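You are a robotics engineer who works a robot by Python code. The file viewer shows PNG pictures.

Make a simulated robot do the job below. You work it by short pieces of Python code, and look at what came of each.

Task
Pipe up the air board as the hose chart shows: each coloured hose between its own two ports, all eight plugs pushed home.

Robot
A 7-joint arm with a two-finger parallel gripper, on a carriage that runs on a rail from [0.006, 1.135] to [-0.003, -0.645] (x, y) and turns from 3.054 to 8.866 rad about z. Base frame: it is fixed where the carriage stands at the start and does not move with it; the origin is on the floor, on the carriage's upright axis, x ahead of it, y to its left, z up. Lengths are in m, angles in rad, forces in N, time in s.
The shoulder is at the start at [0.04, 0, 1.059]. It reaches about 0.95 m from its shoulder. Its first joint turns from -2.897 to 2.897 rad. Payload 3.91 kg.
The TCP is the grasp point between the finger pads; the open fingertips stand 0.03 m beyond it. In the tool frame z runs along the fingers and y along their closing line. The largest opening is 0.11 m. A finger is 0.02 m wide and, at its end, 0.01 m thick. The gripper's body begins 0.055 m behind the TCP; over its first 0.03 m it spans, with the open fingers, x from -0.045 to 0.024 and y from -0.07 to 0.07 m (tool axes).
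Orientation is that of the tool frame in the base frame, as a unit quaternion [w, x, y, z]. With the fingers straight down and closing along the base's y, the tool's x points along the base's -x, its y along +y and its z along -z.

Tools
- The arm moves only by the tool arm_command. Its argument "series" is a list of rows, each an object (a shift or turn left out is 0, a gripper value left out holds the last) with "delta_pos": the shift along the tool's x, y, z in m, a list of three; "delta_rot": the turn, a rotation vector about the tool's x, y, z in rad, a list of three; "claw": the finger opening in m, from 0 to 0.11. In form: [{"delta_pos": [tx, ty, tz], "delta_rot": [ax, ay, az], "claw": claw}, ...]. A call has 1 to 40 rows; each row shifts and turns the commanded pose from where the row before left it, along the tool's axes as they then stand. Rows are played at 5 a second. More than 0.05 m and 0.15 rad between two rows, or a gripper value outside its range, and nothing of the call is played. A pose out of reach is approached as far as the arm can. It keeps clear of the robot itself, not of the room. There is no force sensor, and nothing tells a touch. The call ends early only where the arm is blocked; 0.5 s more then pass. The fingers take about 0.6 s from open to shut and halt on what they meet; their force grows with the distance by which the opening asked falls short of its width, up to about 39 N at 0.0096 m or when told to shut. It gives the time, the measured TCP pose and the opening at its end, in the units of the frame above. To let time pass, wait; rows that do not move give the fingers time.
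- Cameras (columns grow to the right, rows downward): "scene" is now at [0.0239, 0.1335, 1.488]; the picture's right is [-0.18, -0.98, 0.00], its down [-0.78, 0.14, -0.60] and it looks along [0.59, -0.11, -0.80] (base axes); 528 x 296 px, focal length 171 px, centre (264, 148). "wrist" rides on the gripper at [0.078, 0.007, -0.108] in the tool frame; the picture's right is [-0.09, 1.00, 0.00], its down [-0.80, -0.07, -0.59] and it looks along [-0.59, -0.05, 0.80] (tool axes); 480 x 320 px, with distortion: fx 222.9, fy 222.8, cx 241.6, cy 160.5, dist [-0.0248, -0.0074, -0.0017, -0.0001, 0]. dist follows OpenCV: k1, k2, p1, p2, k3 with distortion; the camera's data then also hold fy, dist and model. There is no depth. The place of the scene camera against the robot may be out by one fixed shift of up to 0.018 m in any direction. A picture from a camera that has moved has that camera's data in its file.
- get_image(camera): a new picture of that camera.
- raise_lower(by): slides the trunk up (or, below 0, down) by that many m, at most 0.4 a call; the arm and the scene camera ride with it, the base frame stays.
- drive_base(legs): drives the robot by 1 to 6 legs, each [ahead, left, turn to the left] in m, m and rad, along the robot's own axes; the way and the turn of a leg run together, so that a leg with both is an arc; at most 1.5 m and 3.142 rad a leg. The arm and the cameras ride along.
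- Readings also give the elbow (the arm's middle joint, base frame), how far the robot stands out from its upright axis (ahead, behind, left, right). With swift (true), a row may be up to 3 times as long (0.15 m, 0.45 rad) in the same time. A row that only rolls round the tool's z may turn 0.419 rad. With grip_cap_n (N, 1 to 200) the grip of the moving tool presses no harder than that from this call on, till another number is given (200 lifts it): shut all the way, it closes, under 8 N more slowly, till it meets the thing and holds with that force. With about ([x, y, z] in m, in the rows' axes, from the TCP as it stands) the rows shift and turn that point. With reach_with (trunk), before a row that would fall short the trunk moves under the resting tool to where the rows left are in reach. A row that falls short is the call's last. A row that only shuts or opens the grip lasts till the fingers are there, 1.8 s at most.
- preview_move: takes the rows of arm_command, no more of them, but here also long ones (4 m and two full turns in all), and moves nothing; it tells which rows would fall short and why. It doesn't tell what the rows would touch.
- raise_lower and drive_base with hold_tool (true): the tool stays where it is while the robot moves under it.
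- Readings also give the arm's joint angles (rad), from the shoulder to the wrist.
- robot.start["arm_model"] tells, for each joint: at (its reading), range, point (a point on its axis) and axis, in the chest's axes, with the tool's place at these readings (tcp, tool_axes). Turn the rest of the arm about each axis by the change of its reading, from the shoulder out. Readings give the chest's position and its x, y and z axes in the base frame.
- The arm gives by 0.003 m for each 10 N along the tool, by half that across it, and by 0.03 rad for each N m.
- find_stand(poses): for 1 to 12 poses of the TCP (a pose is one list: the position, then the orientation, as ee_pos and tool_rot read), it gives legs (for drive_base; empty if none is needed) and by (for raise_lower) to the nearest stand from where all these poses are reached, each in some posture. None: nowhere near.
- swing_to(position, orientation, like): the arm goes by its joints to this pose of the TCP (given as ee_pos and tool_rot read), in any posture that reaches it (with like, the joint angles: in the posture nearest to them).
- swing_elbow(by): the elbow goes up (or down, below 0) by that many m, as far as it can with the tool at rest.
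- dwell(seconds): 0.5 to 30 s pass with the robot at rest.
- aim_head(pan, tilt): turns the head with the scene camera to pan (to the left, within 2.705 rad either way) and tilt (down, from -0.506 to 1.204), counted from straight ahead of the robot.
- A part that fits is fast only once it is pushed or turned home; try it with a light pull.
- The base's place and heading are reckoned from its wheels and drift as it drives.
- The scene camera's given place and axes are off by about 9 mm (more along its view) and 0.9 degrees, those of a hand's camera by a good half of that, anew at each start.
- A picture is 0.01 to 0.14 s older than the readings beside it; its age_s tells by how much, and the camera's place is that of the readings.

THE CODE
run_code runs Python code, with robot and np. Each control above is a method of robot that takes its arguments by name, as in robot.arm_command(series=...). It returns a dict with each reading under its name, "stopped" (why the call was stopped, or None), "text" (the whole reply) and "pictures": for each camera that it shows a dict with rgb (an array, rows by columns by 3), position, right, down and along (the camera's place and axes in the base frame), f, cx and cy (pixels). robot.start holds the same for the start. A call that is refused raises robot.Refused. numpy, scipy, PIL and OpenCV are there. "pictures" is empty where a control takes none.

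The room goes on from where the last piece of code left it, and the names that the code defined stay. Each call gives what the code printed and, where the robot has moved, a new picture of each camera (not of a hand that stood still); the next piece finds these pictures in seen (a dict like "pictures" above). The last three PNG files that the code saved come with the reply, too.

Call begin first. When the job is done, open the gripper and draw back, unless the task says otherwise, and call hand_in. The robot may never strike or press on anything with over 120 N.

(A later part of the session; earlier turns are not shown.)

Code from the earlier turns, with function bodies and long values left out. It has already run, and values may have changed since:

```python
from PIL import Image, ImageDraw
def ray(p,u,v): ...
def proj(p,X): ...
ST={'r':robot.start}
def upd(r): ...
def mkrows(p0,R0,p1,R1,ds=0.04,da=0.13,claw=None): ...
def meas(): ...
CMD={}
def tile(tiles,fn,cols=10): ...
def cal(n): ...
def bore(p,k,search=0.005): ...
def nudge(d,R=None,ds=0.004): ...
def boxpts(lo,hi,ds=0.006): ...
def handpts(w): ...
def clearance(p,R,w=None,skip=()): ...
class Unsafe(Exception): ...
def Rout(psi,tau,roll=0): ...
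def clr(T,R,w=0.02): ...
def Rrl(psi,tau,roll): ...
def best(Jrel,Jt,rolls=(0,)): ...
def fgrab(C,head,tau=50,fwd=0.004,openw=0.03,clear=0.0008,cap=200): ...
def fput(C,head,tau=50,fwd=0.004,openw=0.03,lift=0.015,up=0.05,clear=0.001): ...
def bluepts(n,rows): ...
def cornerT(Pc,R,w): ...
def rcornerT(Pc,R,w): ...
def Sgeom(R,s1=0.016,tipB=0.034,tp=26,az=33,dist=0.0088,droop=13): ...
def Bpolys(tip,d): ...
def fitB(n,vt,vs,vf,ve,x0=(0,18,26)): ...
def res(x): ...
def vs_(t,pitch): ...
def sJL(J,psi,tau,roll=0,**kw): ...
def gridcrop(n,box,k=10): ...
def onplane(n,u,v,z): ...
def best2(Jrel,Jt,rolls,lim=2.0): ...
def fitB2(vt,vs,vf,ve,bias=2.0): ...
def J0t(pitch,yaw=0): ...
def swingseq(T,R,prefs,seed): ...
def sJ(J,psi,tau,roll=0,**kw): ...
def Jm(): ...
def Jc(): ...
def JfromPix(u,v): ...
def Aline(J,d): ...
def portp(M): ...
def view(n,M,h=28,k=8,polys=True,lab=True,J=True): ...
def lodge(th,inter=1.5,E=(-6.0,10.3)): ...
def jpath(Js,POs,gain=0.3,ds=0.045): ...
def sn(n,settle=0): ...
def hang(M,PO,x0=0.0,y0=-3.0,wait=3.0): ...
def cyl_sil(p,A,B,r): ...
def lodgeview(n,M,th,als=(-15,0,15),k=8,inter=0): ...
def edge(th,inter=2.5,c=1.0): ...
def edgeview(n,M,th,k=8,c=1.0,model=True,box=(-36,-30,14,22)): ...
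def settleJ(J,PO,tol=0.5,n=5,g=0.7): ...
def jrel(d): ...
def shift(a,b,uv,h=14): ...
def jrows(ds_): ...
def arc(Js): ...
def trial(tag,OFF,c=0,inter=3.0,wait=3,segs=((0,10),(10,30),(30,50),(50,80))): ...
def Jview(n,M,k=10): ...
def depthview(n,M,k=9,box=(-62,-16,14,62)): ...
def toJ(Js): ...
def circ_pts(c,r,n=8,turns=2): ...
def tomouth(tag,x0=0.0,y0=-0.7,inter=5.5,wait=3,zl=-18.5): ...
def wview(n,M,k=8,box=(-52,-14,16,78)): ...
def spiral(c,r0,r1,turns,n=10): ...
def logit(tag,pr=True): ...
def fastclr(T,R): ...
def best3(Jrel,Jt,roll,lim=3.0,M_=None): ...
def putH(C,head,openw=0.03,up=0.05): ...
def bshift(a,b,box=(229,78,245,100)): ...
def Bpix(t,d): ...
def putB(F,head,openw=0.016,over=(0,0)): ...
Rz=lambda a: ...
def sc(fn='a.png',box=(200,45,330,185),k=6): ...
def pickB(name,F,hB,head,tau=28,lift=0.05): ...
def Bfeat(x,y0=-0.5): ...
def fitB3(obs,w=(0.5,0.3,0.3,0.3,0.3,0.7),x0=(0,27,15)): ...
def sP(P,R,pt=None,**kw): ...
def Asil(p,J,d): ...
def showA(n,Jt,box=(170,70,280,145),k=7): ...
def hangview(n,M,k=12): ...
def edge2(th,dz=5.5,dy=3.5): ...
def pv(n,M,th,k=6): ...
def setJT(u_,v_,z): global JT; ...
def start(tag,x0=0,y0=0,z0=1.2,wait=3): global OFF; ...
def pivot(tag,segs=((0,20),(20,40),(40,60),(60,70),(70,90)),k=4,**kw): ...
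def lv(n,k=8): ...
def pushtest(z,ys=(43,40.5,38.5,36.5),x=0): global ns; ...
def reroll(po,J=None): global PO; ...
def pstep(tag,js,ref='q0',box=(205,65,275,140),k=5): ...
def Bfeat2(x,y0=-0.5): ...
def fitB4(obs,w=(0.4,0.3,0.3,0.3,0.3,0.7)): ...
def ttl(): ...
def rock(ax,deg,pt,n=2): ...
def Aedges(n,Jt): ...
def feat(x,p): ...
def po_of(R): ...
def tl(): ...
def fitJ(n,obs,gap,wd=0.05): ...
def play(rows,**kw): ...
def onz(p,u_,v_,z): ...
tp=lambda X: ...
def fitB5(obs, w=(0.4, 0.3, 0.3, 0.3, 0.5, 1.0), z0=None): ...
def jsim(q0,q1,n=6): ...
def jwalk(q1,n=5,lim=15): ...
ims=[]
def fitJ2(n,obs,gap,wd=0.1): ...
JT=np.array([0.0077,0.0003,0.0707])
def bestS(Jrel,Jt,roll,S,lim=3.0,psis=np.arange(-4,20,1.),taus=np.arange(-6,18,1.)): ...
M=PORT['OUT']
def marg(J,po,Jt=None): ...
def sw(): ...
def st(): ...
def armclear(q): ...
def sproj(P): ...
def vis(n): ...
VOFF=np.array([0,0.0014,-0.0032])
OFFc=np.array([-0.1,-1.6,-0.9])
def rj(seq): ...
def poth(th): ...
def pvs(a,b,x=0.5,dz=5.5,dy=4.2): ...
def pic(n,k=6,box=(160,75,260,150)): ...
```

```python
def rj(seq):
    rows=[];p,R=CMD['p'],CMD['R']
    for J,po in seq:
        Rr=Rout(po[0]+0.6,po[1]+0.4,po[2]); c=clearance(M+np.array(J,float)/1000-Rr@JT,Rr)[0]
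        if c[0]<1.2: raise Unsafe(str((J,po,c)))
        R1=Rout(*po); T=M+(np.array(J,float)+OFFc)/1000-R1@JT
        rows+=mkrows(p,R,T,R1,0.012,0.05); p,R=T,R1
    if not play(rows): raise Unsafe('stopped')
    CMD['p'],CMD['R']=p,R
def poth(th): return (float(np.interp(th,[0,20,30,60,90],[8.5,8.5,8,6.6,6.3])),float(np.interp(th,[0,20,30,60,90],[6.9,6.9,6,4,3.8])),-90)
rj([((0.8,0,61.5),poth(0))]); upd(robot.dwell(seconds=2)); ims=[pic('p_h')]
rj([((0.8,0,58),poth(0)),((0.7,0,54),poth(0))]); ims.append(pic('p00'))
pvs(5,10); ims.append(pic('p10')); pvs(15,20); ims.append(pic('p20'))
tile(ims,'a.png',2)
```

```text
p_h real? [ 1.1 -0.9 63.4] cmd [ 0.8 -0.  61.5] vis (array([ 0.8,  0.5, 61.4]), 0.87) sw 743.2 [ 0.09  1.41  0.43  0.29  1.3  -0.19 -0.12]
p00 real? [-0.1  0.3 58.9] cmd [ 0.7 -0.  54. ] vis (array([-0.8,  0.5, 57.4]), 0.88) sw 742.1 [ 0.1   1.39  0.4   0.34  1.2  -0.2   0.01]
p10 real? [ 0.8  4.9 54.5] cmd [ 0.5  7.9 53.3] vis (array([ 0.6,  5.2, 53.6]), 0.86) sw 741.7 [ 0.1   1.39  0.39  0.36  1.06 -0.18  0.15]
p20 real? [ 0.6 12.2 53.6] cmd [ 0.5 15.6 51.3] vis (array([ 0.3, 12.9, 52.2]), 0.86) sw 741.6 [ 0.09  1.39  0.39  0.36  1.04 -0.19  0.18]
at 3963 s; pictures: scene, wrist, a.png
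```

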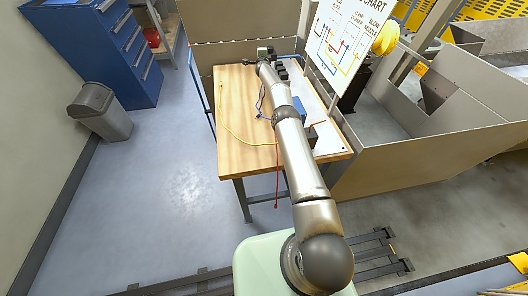

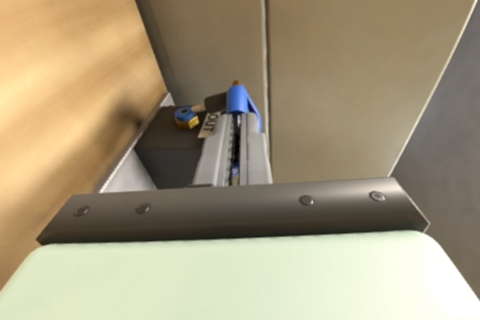

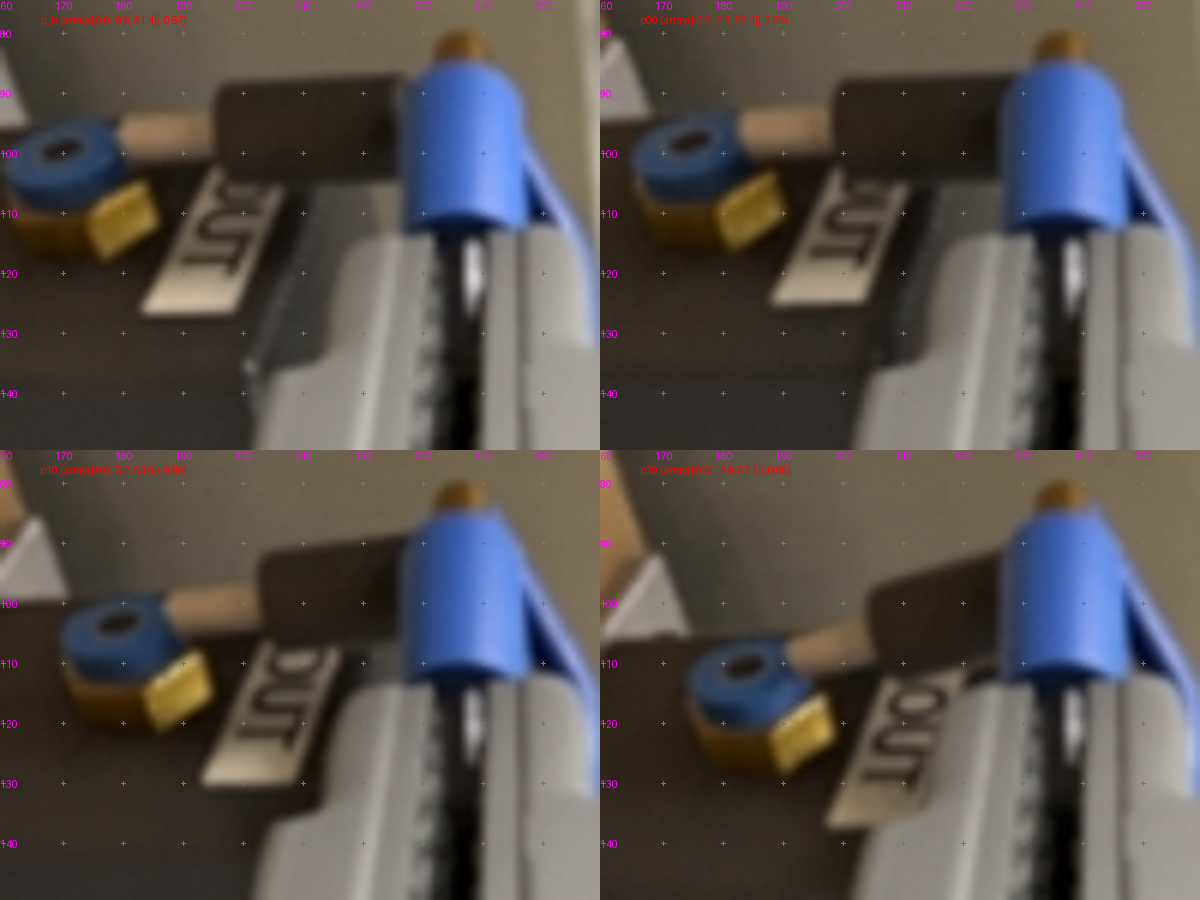

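```python
OFFc=np.array([-0.1,-0.3,-1.2]); pvs(25,25)
OFFc=np.array([-0.1,0.5,-1.5]); pvs(30,35); ims=[pic('p35',box=(170,80,270,155))]
pvs(40,50); ims.append(pic('p50',box=(170,80,270,155)))
tile(ims,'a.png',2)
```

```text
p35 real? [ 1.8 24.7 45.4] cmd [ 0.5 26.1 45.8] vis (array([ 2. , 25. , 45.2]), 0.83) sw 741.3 [ 0.08  1.4   0.4   0.37  0.83 -0.21  0.37]
p50 real? [ 0.8 33.6 39.6] cmd [ 0.5 34.9 37.7] vis (array([ 0.8, 34.2, 38.5]), 0.8) sw 739.6 [ 0.09  1.4   0.44  0.42  0.59 -0.24  0.57]
at 3965 s; pictures: scene, wrist, a.png
```

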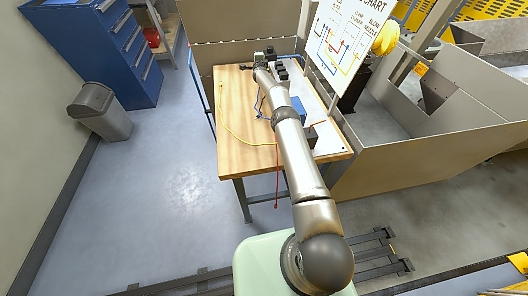

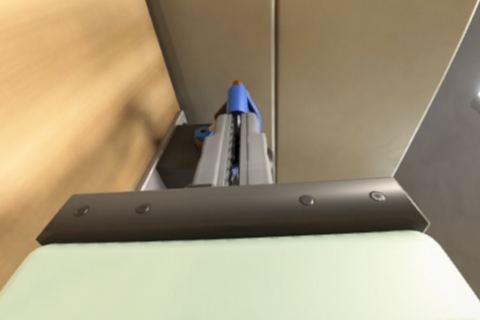

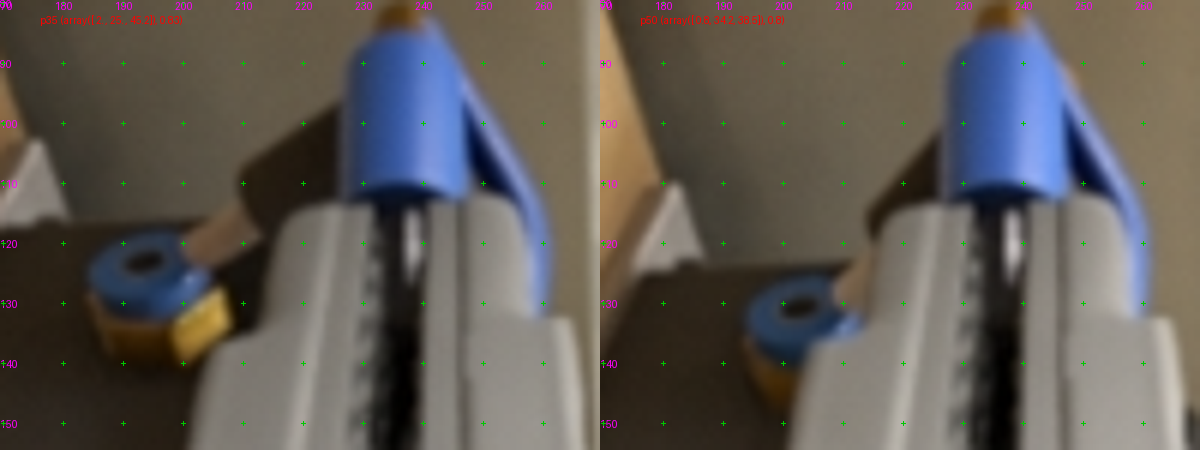

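```python
pvs(55,70,dy=4.8); ims=[pic('p70',box=(185,75,285,165))]
pvs(75,90,dy=4.8); ims.append(pic('p90',box=(185,75,285,165)))
tile(ims,'a.png',2)
```

```text
p70 real? [ 0.9 42.2 25.6] cmd [ 0.5 43.1 24.1] vis (array([-2.4, 40.9, 14.6]), -1.0) sw 739.4 [ 0.09  1.42  0.47  0.42  0.46 -0.26  0.67]
p90 real? [-0.7 44.6  9. ] cmd [ 0.5 46.2  8.5] vis (array([-3.3, 42.8, -1.8]), -1.0) sw 738.6 [ 0.09  1.44  0.49  0.44  0.36 -0.29  0.74]
at 3968 s; pictures: scene, wrist, a.png
```

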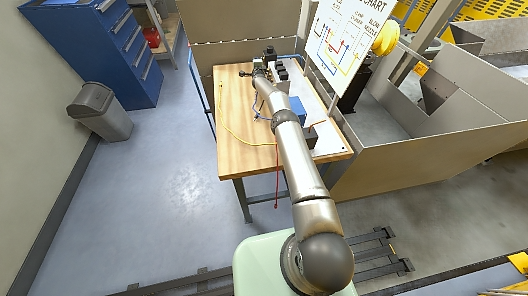

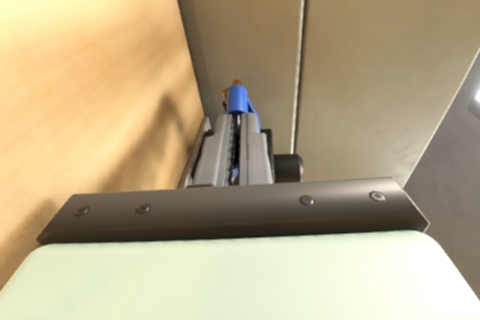

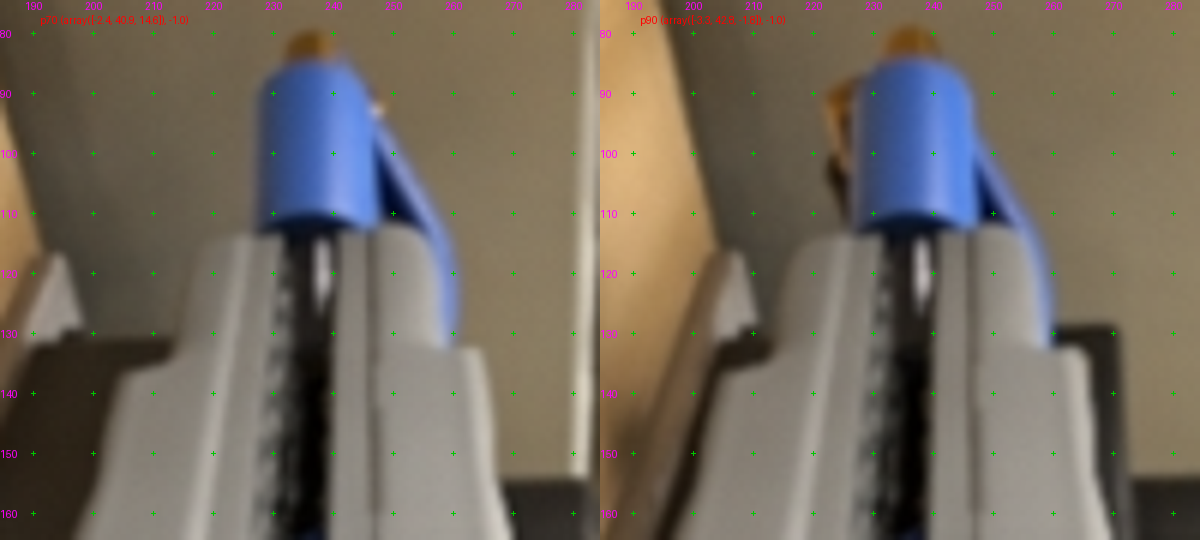

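```python
B2=(185,75,285,165)
def lad(z): return (6.3,float(np.interp(z,[-16,-4,8],[10.5,6.8,3.8])),-90)
rj([((0.5,47.4,8),lad(8)),((0.5,48.4,7),lad(7))]); ims=[pic('l0',box=B2)]
rj([((0.5,48.4,z),lad(z)) for z in (5,3,1,-1)]); ims.append(pic('l1',box=B2))
rj([((0.5,48.4,z),lad(z)) for z in (-2.5,-4,-5.5,-7)]); ims.append(pic('l2',box=B2))
tile(ims,'a.png',3)
```

```text
l0 real? [-0.1 45.9  7.9] cmd [ 0.5 48.4  7. ] vis (array([-2.7, 44. , -2.9]), -1.0) sw 739.1 [ 0.09  1.45  0.49  0.43  0.37 -0.29  0.73]
l1 real? [-0.7 47.   1. ] cmd [ 0.5 48.4 -1. ] vis (array([-3.4, 45.1, -9.7]), -1.0) sw 739.6 [ 0.08  1.44  0.46  0.42  0.54 -0.26  0.61]
l2 real? [ 0.1 46.5 -3.9] cmd [ 0.5 48.4 -7. ] vis (array([ -2.6,  44.6, -14.6]), -1.0) sw 741.3 [ 0.06  1.46  0.42  0.37  0.72 -0.22  0.46]
at 3972 s; pictures: scene, wrist, a.png
```

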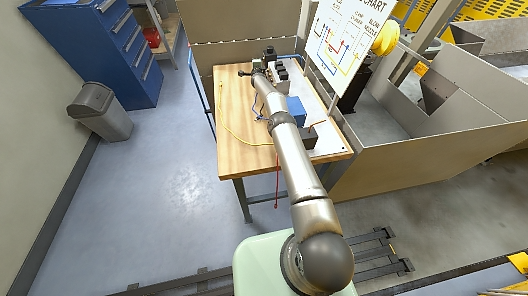

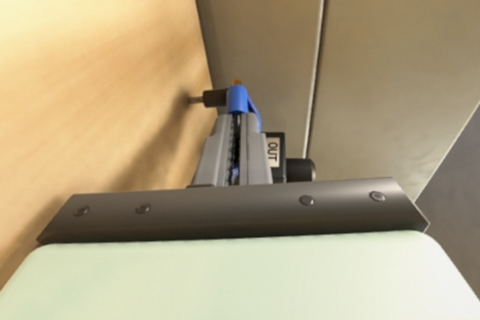

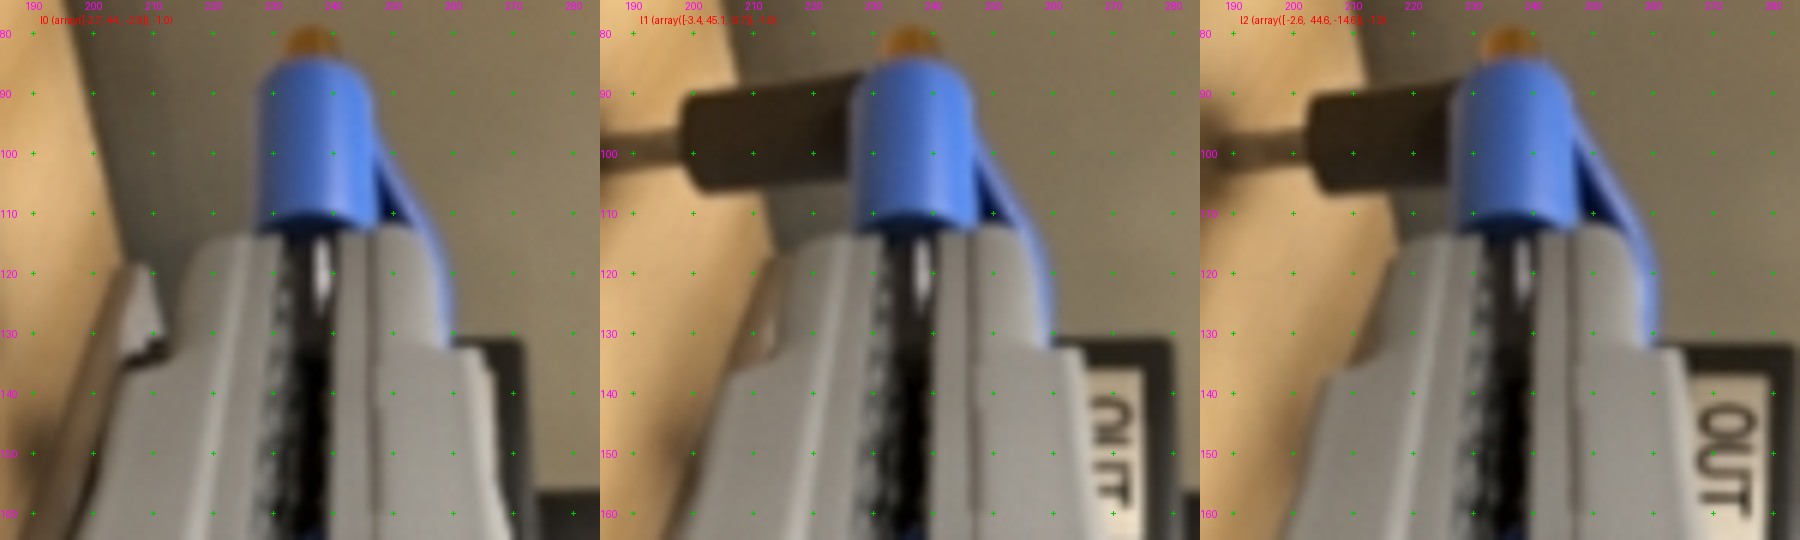

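```python
def tohang(tag,x=0.8,y=0.3):
    global OFFc
    OFFc=np.array([-0.1,-1.6,-0.9])
    rj([((-3,50,12),(7,5,-90)),((-6,45,45),(8.5,6.9,-90)),((-6,25,70),(8.5,6.9,-90)),((-3,8,67),poth(0)),((x,y+2,64),poth(0)),((x,y,62.3),poth(0))]); upd(robot.dwell(seconds=5))
    sn(tag); print(vis(tag),sw(),np.round(ST['r']['joint angles'],2)); return hangview(tag,M+VOFF,k=12)
tile(tohang('o7'),'a.png',2)
```

```text
(array([-1.8,  1.3, 62.5]), 0.85) 741.4 [ 0.09  1.35  0.32  0.37  1.26 -0.19  0.02]
at 3980 s; pictures: scene, wrist, a.png
```

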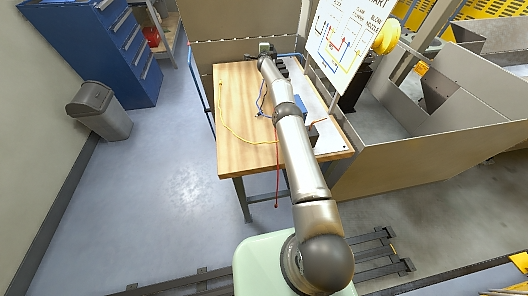

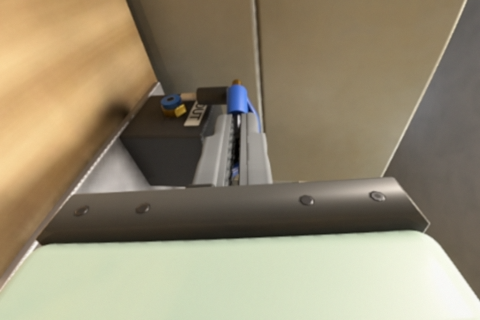

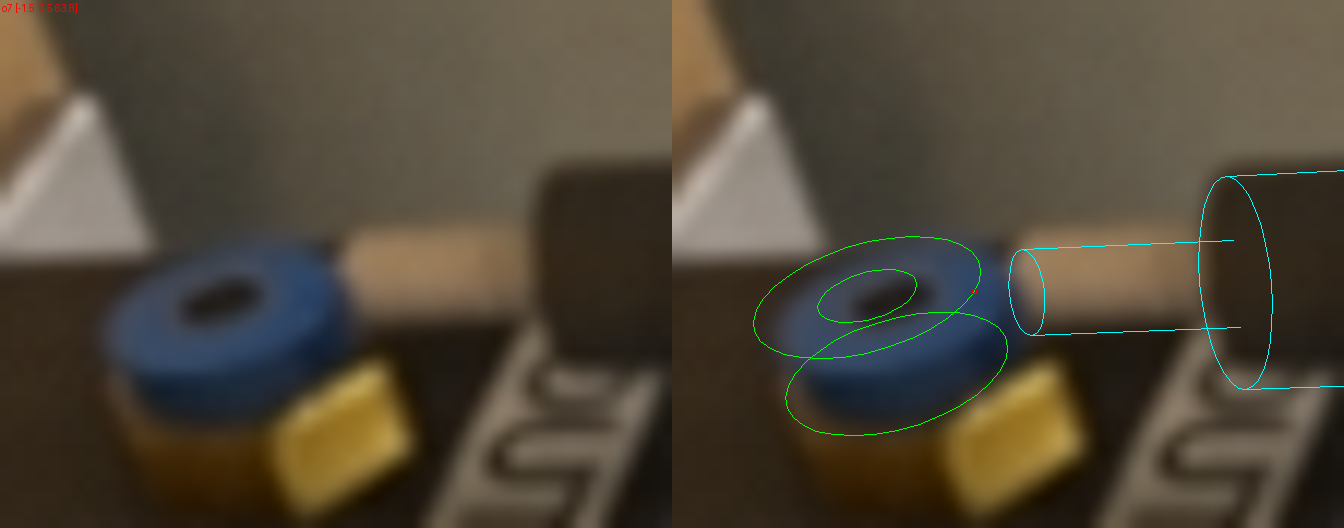

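```python
JT=np.array([0.0086,0.0006,0.0705])
nudge([0.001,-0.0012,0]); upd(robot.dwell(seconds=2)); sn('o8'); print(vis('o8'),sw(),((Jc()-M)*1000-OFFc).round(1))
tile(hangview('o8',M+VOFF,k=12),'a.png',2)
```

```text
(array([-0.9,  0.7, 63.1]), 0.87) 743.2 [ 1.8  0.  62.6]
at 3984 s; pictures: scene, wrist, a.png
```

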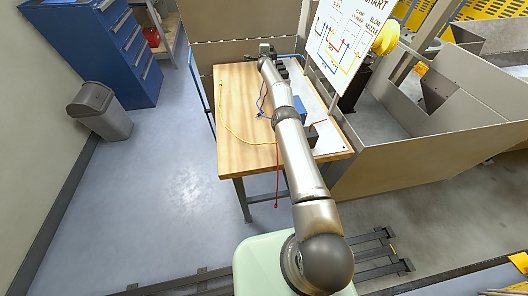

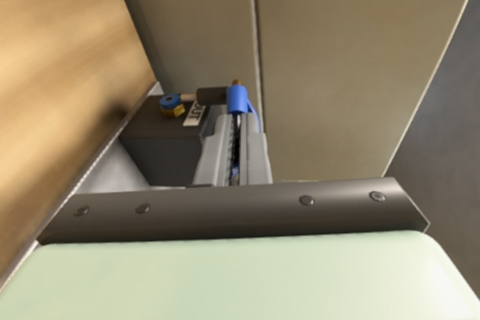

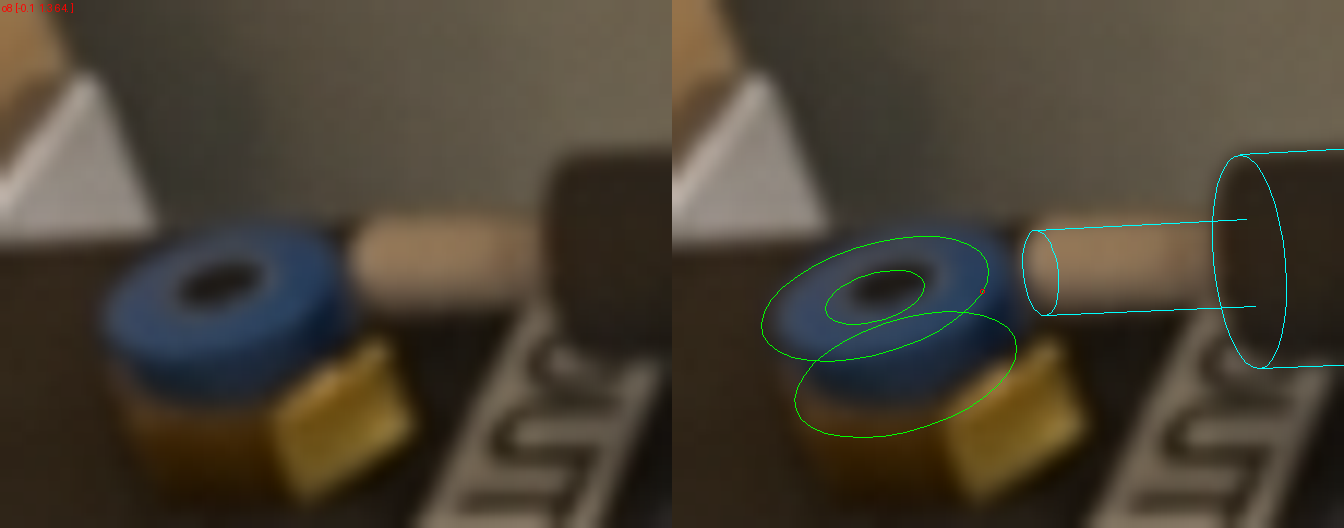

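```python
def dopivot(tag,dy=3.6,x=0.8):
    global OFFc
    rj([((1.6,0,58),poth(0)),((1.4,0,53.5),poth(0))]); ims=[pic(tag+'00',k=5)]
    OFFc=np.array([-0.1,-0.8,-1.2]); pvs(5,10,x=1.2,dy=dy); OFFc=np.array([-0.1,0.2,-1.5]); pvs(15,25,x=x,dy=dy); ims.append(pic(tag+'25',k=5))
    OFFc=np.array([-0.1,0.5,-1.5]); pvs(30,50,x=x,dy=dy); ims.append(pic(tag+'50',k=5,box=(170,80,270,155)))
    pvs(55,70,x=x,dy=dy+0.4); ims.append(pic(tag+'70',k=5,box=(185,75,285,150)))
    pvs(75,90,x=x,dy=dy); ims.append(pic(tag+'90',k=5,box=(185,75,285,150))); return ims
tile(dopivot('q'),'a.png',3)
```

```text
q00 real? [-0.8  0.7 58.5] cmd [ 1.4 -0.  53.5] vis (array([-0.5,  1.3, 58.4]), 0.69) sw 742.9 [ 0.09  1.4   0.41  0.31  1.31 -0.2  -0.12]
q25 real? [ 1.6 17.9 49.5] cmd [ 0.8 19.2 49.7] vis (array([ 1.1, 17.5, 48.9]), 0.87) sw 742.1 [ 0.05  1.38  0.23  0.34  1.19 -0.17  0.18]
q50 real? [ 0.7 34.4 39.9] cmd [ 0.8 35.5 37.7] vis (array([ 0.6, 35. , 38.5]), 0.74) sw 739.6 [ 0.06  1.38  0.29  0.42  0.69 -0.21  0.62]
q70 real? [-0.5 42.  25.5] cmd [ 0.8 43.9 24.1] vis (array([-3.8, 40.8, 14.4]), -1.0) sw 738.2 [ 0.07  1.39  0.35  0.45  0.49 -0.26  0.76]
q90 real? [ 1.3 45.   6.8] cmd [ 0.8 47.4  8.5] vis (array([-1.3, 43.2, -3.9]), -1.0) sw 740.1 [ 0.06  1.44  0.35  0.4   0.48 -0.25  0.77]
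at 3998 s; pictures: scene, wrist, a.png
```

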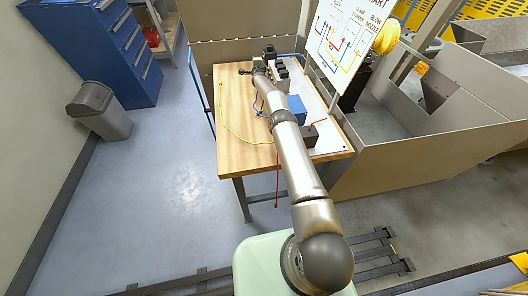

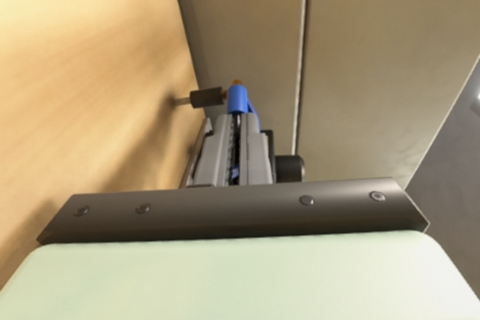

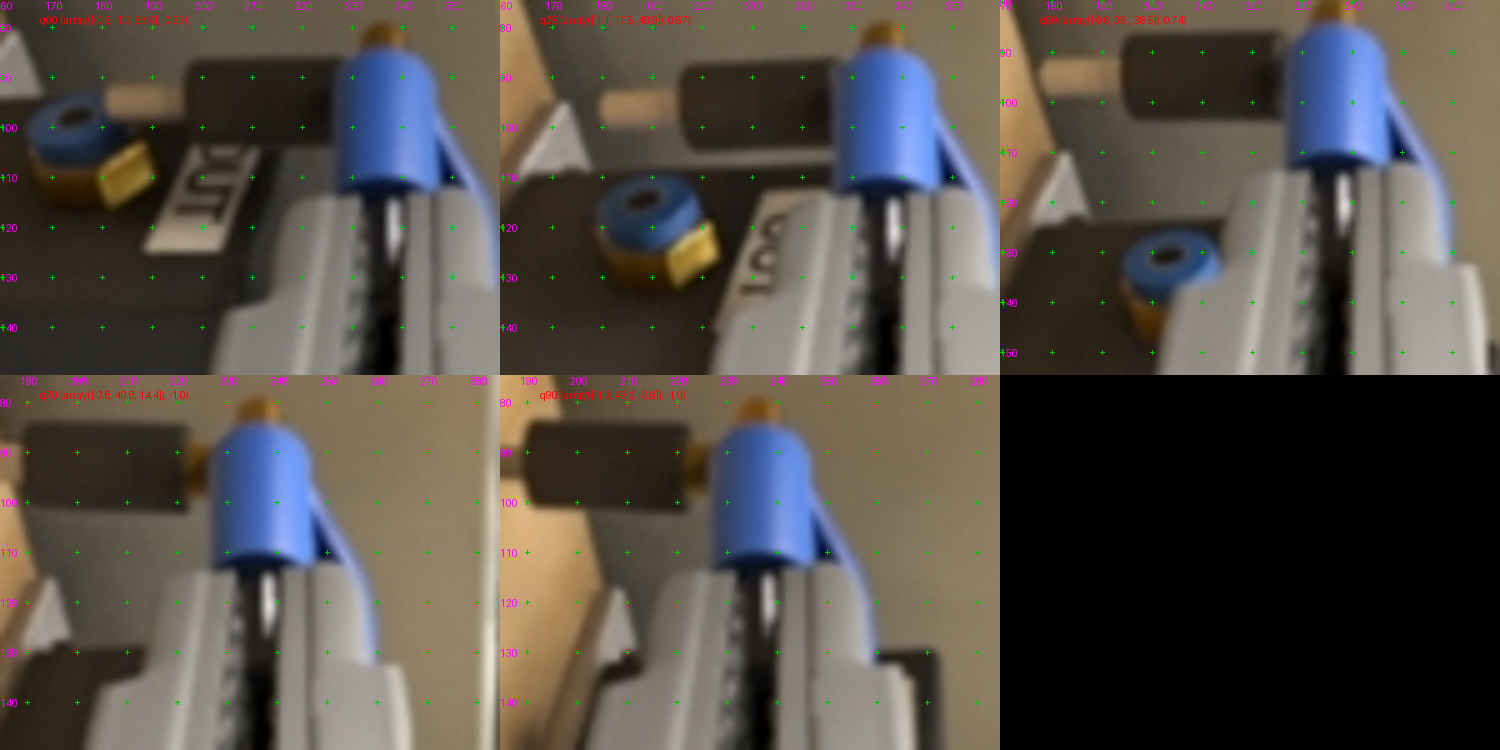

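```python
for n in ('o1','o2','o3','o4','o5','o6','p_h','p00','o7','o8','q00','p10','p20','q25'):
    p=cal(n); v,s_=vis(n); Jv=M+v/1000; T=Jv-p['Rt']@JT; print(n,v,po_of(p['Rt']),clearance(T,p['Rt'])[:2])
_hp=handpts
def handpts(w):
    P=_hp(w); P['body']=np.concatenate([P['body'],boxpts((-0.0265,-0.05,-0.11),(-0.02,0.05,-0.055))]); return P
HPall=np.concatenate(list(handpts(0.005).values()))
JT=np.array([0.010,-0.003,0.0700])
path=[(0,0,61),(0,0,55),(0,4,54.5),(0,8,54),(0,12,53),(0,16,51.5)]
for roll in (-90,-85,-80,-75):
    best=[]
    for psi in np.arange(5,13,0.5):
        for tau in np.arange(4,10,0.5):
            m0=marg(path[1],(psi,tau,roll))
            if m0[1]<1.8 or m0[0]<0: continue
            c=min(marg(J,(psi,tau,roll))[1] for J in path)
            if c>=1.8: best.append((m0[0],psi,tau,c))
    print(roll,sorted(best)[::-1][:3])
```

```text
o1 [-2.   1.  65.8] [ 10.    6.3 -89.5] [(5.8, 'body', 'valve'), (12.2, 'body', 'cSUPPLY')]
o2 [-2.3 -0.9 67.3] [ 10.1   6.4 -89.5] [(4.1, 'body', 'valve'), (11.6, 'body', 'sol')]
o3 [-2.6  2.5 62.6] [  9.5   6.4 -89.5] [(5.9, 'body', 'valve'), (9.1, 'body', 'cSUPPLY')]
o4 [-1.6  2.1 62.7] [  9.5   6.5 -89.5] [(5.6, 'body', 'valve'), (9.4, 'body', 'cSUPPLY')]
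o5 [ 0.7  1.7 62.4] [  9.4   6.3 -89.5] [(5.0, 'body', 'valve'), (8.6, 'body', 'cSUPPLY')]
o6 [ 0.9  0.5 62. ] [  9.7   6.4 -89.3] [(4.8, 'body', 'valve'), (8.3, 'body', 'cSUPPLY')]
p_h [ 0.7  1.5 61.7] [  9.4   7.3 -89.4] [(4.9, 'body', 'valve'), (10.3, 'body', 'cSUPPLY')]
p00 [-0.8  1.4 57.8] [  9.4   7.7 -89.5] [(4.9, 'body', 'valve'), (7.4, 'body', 'cSUPPLY')]
o7 [-1.8  2.2 62.8] [  9.4   7.4 -89.4] [(5.9, 'body', 'valve'), (11.7, 'body', 'cSUPPLY')]
o8 [-0.9  0.7 63.1] [  9.7   7.5 -89.1] [(5.4, 'body', 'valve'), (11.9, 'body', 'cSUPPLY')]
q00 [-0.5  1.3 58.4] [  9.8   7.8 -89.4] [(5.7, 'body', 'valve'), (8.1, 'body', 'cSUPPLY')]
p10 [ 0.5  6.1 54. ] [  8.6   7.1 -89.9] [(2.4, 'body', 'cSUPPLY'), (7.1, 'body', 'cGRIP')]
p20 [ 0.3 13.8 52.5] [  8.5   7.  -89.8] [(0.5, 'body', 'cSUPPLY'), (7.0, 'body', 'cGRIP')]
q25 [ 1.1 17.5 48.9] [  8.4   6.8 -89.9] [(2.5, 'body', 'cSUPPLY'), (8.0, 'body', 'valve')]
-90 [(1.1, np.float64(11.0), np.float64(5.5), 1.8), (0.8, np.float64(11.5), np.float64(5.5), 2.3), (0.8, np.float64(11.0), np.float64(6.0), 2.6)]
-85 [(1.3, np.float64(9.5), np.float64(6.5), 1.8), (1.1, np.float64(10.0), np.float64(6.5), 1.8), (0.9, np.float64(10.5), np.float64(6.5), 2.2)]
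-80 [(1.2, np.float64(8.0), np.float64(7.5), 1.9), (1.1, np.float64(8.5), np.float64(7.5), 2.3), (1.0, np.float64(12.5), np.float64(4.5), 2.2)]
-75 [(1.4, np.float64(10.0), np.float64(6.5), 2.2), (1.2, np.float64(10.5), np.float64(6.5), 2.6), (1.0, np.float64(10.0), np.float64(7.0), 2.5)]
at 3998 s; pictures: none, as the robot has not moved
```

```python
def handpts(w):
    P=_hp(w); P['body']=np.concatenate([P['body'],boxpts((-0.0297,-0.045,-0.11),(-0.02,0.045,-0.055))]); return P
HPall=np.concatenate(list(handpts(0.005).values()))
path=[(0,0.5,61),(0,0.5,55),(0,4,54.5),(0,8,54),(0,12,53),(0,16,51.5)]
for roll in (-90,-85,-80,-75,-70):
    best=[]
    for psi in np.arange(5,14,0.5):
        for tau in np.arange(4,10,0.5):
            m0=marg(path[1],(psi,tau,roll))
            if m0[1]<1.3 or m0[0]<-1: continue
            c=min(marg(J,(psi,tau,roll))[1] for J in path[:3])
            if c>=1.3: best.append((m0[0],float(psi),float(tau),c,[marg(J,(psi,tau,roll))[1] for J in path[3:]]))
    print(roll,sorted(best)[::-1][:2])
print(ST['r']['chest position'],JT)
```

```text
-90 [(0.8, 12.0, 5.0, 1.7, [1.2, 3.6, 7.6]), (0.5, 12.5, 5.0, 1.7, [1.4, 4.7, 8.7])]
-85 [(0.9, 10.5, 6.5, 2.0, [2.2, 5.2, 8.9]), (0.7, 10.0, 7.0, 1.3, [3.0, 4.5, 8.1])]
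-80 [(1.4, 12.0, 4.5, 1.9, [2.4, 3.3, 7.0]), (1.2, 12.5, 4.0, 1.8, [1.3, 4.2, 8.2])]
-75 [(2.0, 9.5, 6.0, 1.7, [1.5, 0.6, 4.2]), (1.8, 10.0, 6.0, 2.0, [1.5, 1.5, 5.4])]
-70 [(1.7, 7.0, 7.5, 1.4, [0.9, -0.1, 1.8]), (1.6, 7.5, 7.5, 1.4, [0.9, -0.1, 2.9])]
[-0.0005, -0.059, 0.9103] [ 0.01  -0.003  0.07 ]
at 3998 s; pictures: none, as the robot has not moved
```

```python
def poth(th): return (float(np.interp(th,[0,15,30,60,90],[10.4,10,8.5,6.8,6.5])),float(np.interp(th,[0,15,30,60,90],[6.5,6.5,6,4.2,4])),float(np.interp(th,[0,15,45],[-82,-82,-90])))
def rj(seq,lim=0.8,dzc=0):
    rows=[];p,R=CMD['p'],CMD['R']
    for J,po in seq:
        R1=Rout(*po); c=clearance(M+(np.array(J,float)+[0,0,dzc])/1000-R1@JT,R1)[0]
        if c[0]<lim: raise Unsafe(str((J,po,c)))
        T=M+(np.array(J,float)+OFFc)/1000-R1@JT
        rows+=mkrows(p,R,T,R1,0.012,0.05); p,R=T,R1
    if not play(rows): raise Unsafe('stopped')
    CMD['p'],CMD['R']=p,R
print([(th,marg(edge2(th,5,4.2)*1000+[0,0.5,0],poth(th))) for th in (0,5,10,15,20,25,30,40,50,70,90)])
def tohang(tag,x=1.5,y=0.5):
    global OFFc
    OFFc=np.array([-0.1,1.5,-2.3])
    rj([((-3,50,14),(7,5,-90)),((-6,45,45),(8.5,6.5,-88)),((-6,25,70),poth(0)),((-3,8,67),poth(0)),((x,y+2,64),poth(0)),((x,y,62.5),poth(0))]); upd(robot.dwell(seconds=5))
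    sn(tag); print(vis(tag),sw(),po_of(meas()[1]),np.round(ST['r']['joint angles'],2)); return hangview(tag,M+VOFF,k=12)
ims=tohang('o9'); tile(ims,'a.png',2); gridcrop('o9',(160,75,260,125),12).save('b.png')
```

```text
[(0, (1.1, 0.9)), (5, (1.3, 0.7)), (10, (1.5, 3.9)), (15, (1.7, 7.5)), (20, (2.1, 7.2)), (25, (2.6, 6.7)), (30, (3.0, 6.5)), (40, (3.7, 7.7)), (50, (4.4, 10.7)), (70, (4.8, 3.3)), (90, (4.5, 4.8))]
(array([ 0.8, -0.1, 60.2]), 0.84) 743.9 [ 10.4   6.8 -81.7] [ 0.06  1.44  0.34  0.22  1.51 -0.19 -0.12]
at 4011 s; pictures: scene, wrist, a.png, b.png
```

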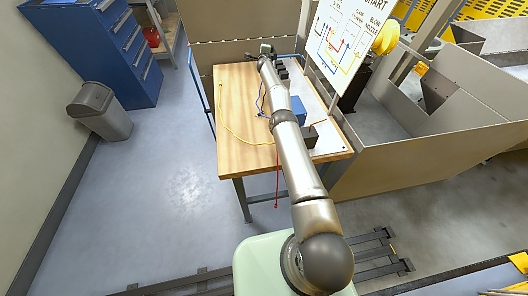

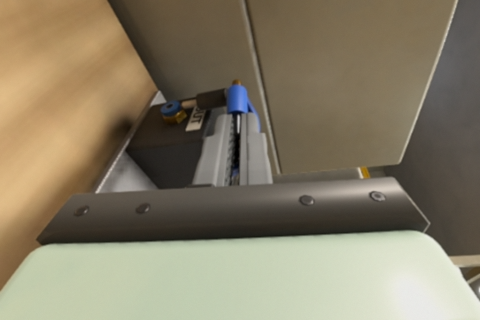

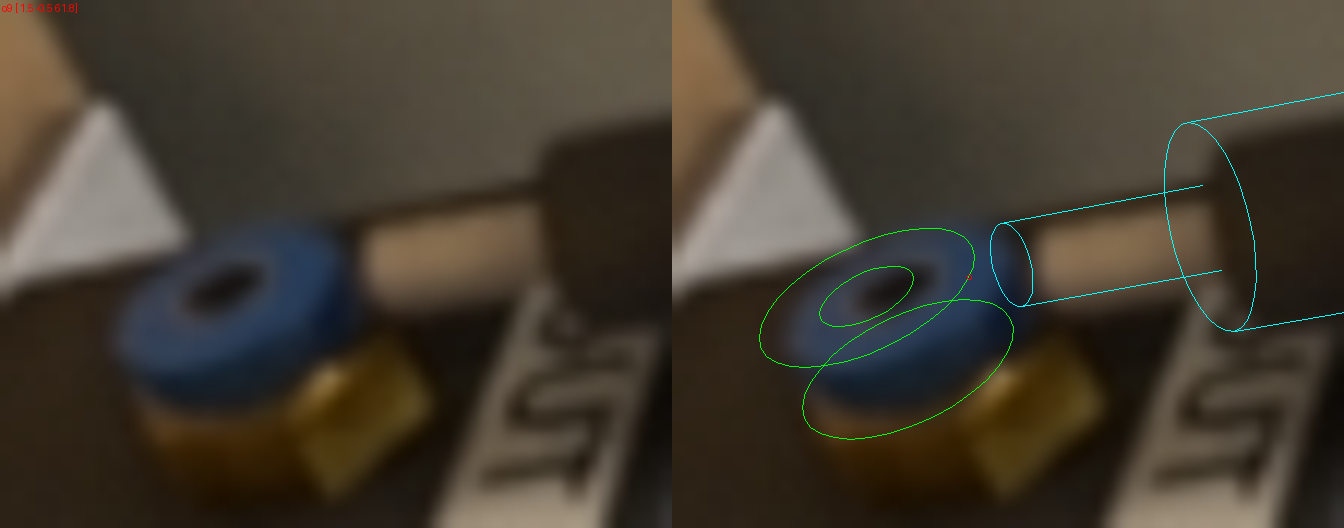

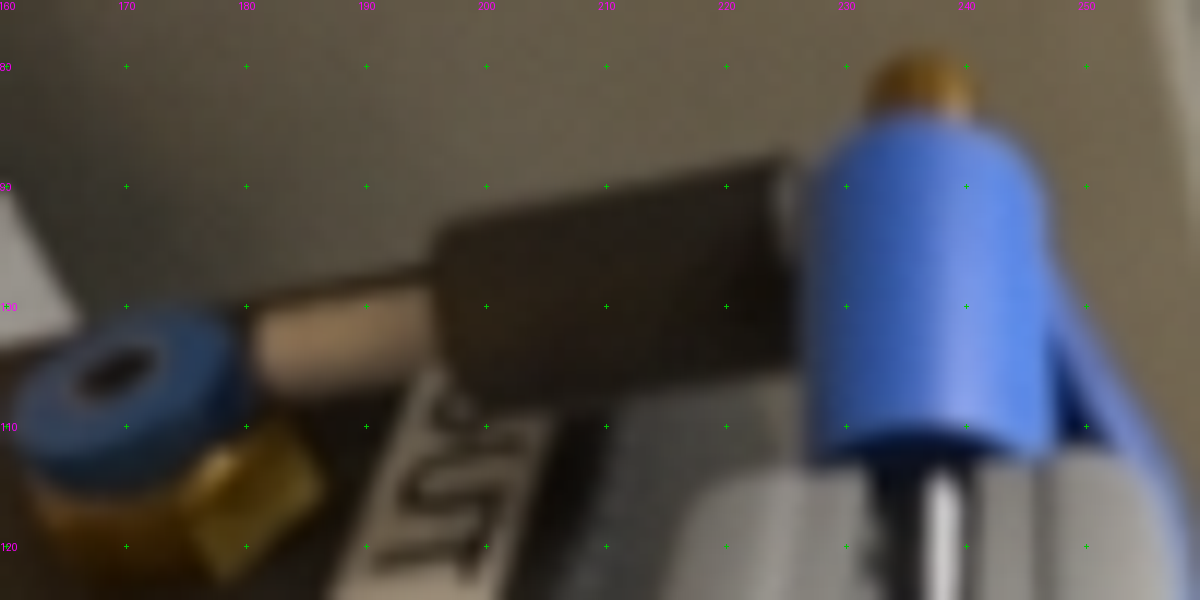

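```python
JT=np.array([0.0086,0.0004,0.0704])
rj([((1.2,0.3,62.5),poth(0))]); upd(robot.dwell(seconds=2)); ims=[pic('r_h')]
rj([((1.2,0.3,59),poth(0)),((1.2,0.5,55.5),poth(0))],lim=0.3); ims.append(pic('r00'))
def pvs(a,b,x=0.5,dz=5.5,dy=4.2): rj([(edge2(th,dz,dy)*1000+[x,0,0],poth(th)) for th in range(a,b+1,5)],lim=0.3)
pvs(5,10,x=1.0,dz=5); ims.append(pic('r10')); pvs(15,25,x=0.7,dy=4.8); ims.append(pic('r25'))
tile(ims,'a.png',2)
```

```text
r_h real? [ 2.1 -0.7 61.4] cmd [ 1.2  0.3 62.5] vis (array([ 1.5, -0.4, 60.1]), 0.87) sw 743.9 [ 0.06  1.44  0.34  0.21  1.51 -0.19 -0.12]
Traceback (most recent call last):
  File "code511", line 3, in <module>
    rj([((1.2,0.3,59),poth(0)),((1.2,0.5,55.5),poth(0))],lim=0.3); ims.append(pic('r00'))
    ~~^^^^^^^^^^^^^^^^^^^^^^^^^^^^^^^^^^^^^^^^^^^^^^^^^^^^^^^^^^^
  File "code510", line 6, in rj
    if c[0]<lim: raise Unsafe(str((J,po,c)))
                 ^^^^^^^^^^^^^^^^^^^^^^^^^^^
Unsafe: ((1.2, 0.5, 55.5), (10.4, 6.5, -82.0), (-1.2, 'body', 'cSUPPLY'))
at 4015 s; pictures: scene, wrist
```

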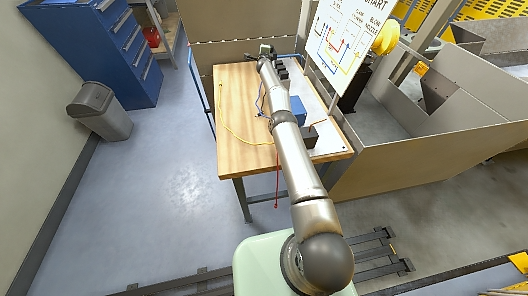

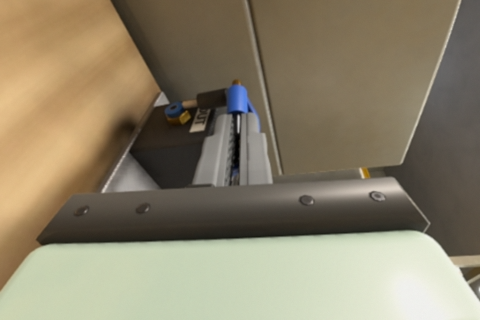

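```python
def poth(th): return (float(np.interp(th,[0,15,30,60,90],[10.4,10,8.5,6.8,6.5])),float(np.interp(th,[0,10,30,60,90],[7.6,7.4,6,4.4,4])),float(np.interp(th,[0,15,45],[-82,-82,-90])))
print([(th,marg(edge2(th,5,4.2)*1000+[0,0.5,0],poth(th))) for th in (0,5,10,15,20,25,30,40,50,70,90)])
OFFc=np.array([-0.1,1.9,-0.7])
rj([((1.0,0.3,62),poth(0))]); upd(robot.dwell(seconds=2)); ims=[pic('r_h')]
rj([((1.0,0.3,59),poth(0)),((1.0,0.5,55.3),poth(0))],lim=0.3); ims.append(pic('r00'))
pvs(5,10,x=0.8,dz=5); ims.append(pic('r10')); pvs(15,25,x=0.5,dy=4.8); ims.append(pic('r25'))
tile(ims,'a.png',2)
```

```text
[(0, (2.0, 0.3)), (5, (2.2, 2.3)), (10, (2.5, 6.0)), (15, (2.9, 5.7)), (20, (3.5, 5.1)), (25, (4.1, 5.1)), (30, (4.6, 5.6)), (40, (5.2, 9.0)), (50, (5.7, 12.2)), (70, (6.0, 3.8)), (90, (5.4, 6.2))]
r_h real? [ 0.6  2.2 65. ] cmd [ 1.   0.3 62. ] vis (array([-0.7,  1.2, 63.9]), 0.84) sw 743.9 [ 0.06  1.42  0.31  0.21  1.69 -0.2  -0.26]
r00 real? [ 1.1  3.  57.9] cmd [ 1.   0.5 55.3] vis (array([-0.1,  2.1, 56.9]), 0.86) sw 743.9 [ 0.05  1.44  0.3   0.19  1.69 -0.2  -0.25]
r10 real? [ 1.8  8.2 56.3] cmd [ 0.8  8.  53.8] vis (array([ 0.9,  8.4, 54.7]), 0.89) sw 743.9 [ 0.05  1.44  0.31  0.22  1.54 -0.2  -0.11]
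r25 real? [ 1.6 19.2 51.8] cmd [ 0.5 19.2 49.7] vis (array([ 0.8, 18.9, 50.8]), 0.9) sw 743.2 [ 0.04  1.4   0.18  0.29  1.38 -0.17  0.14]
at 4022 s; pictures: scene, wrist, a.png
```

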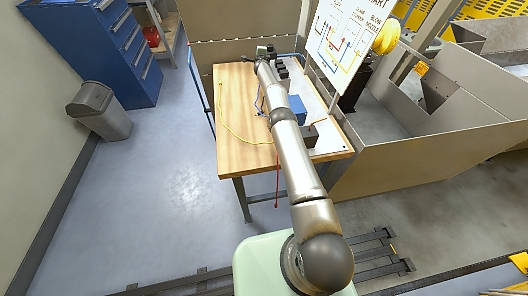

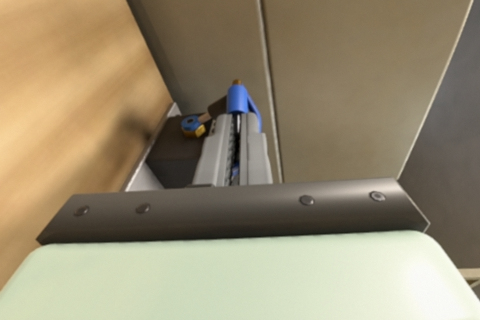

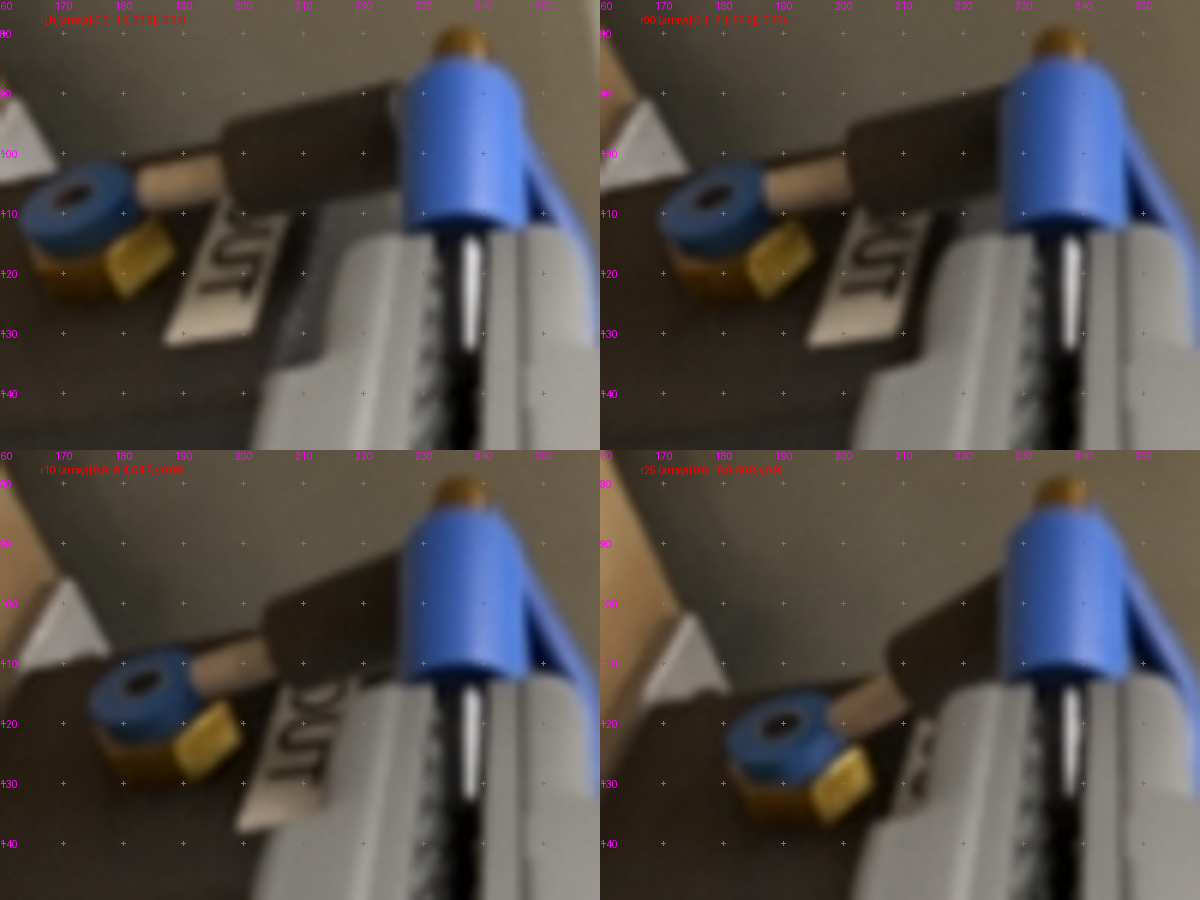

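```python
OFFc=np.array([-0.3,1.9,-1.8])
pvs(30,50,x=0.3,dy=5.3); ims=[pic('r50',box=B2)]
pvs(55,70,x=0.3,dy=5.5); ims.append(pic('r70',box=B2))
pvs(75,90,x=0.3,dy=5.3); ims.append(pic('r90',box=B2))
tile(ims,'a.png',3)
```

```text
r50 real? [ 0.2 34.4 39.6] cmd [ 0.3 34.9 37.7] vis (array([ 0.4, 35.1, 38.8]), 0.48) sw 739.7 [ 0.02  1.37  0.12  0.42  0.78 -0.2   0.71]
r70 real? [ 1.7 43.7 26.7] cmd [ 0.3 42.8 24.1] vis (array([-1.8, 42.5, 15.6]), -1.0) sw 740.4 [ 0.02  1.41  0.16  0.4   0.61 -0.21  0.82]
r90 real? [ 1.6 46.6  9.5] cmd [ 0.3 45.7  8.5] vis (array([-1.2, 44.8, -1.4]), -1.0) sw 740.8 [ 0.02  1.44  0.17  0.39  0.58 -0.22  0.85]
at 4027 s; pictures: scene, wrist, a.png
```

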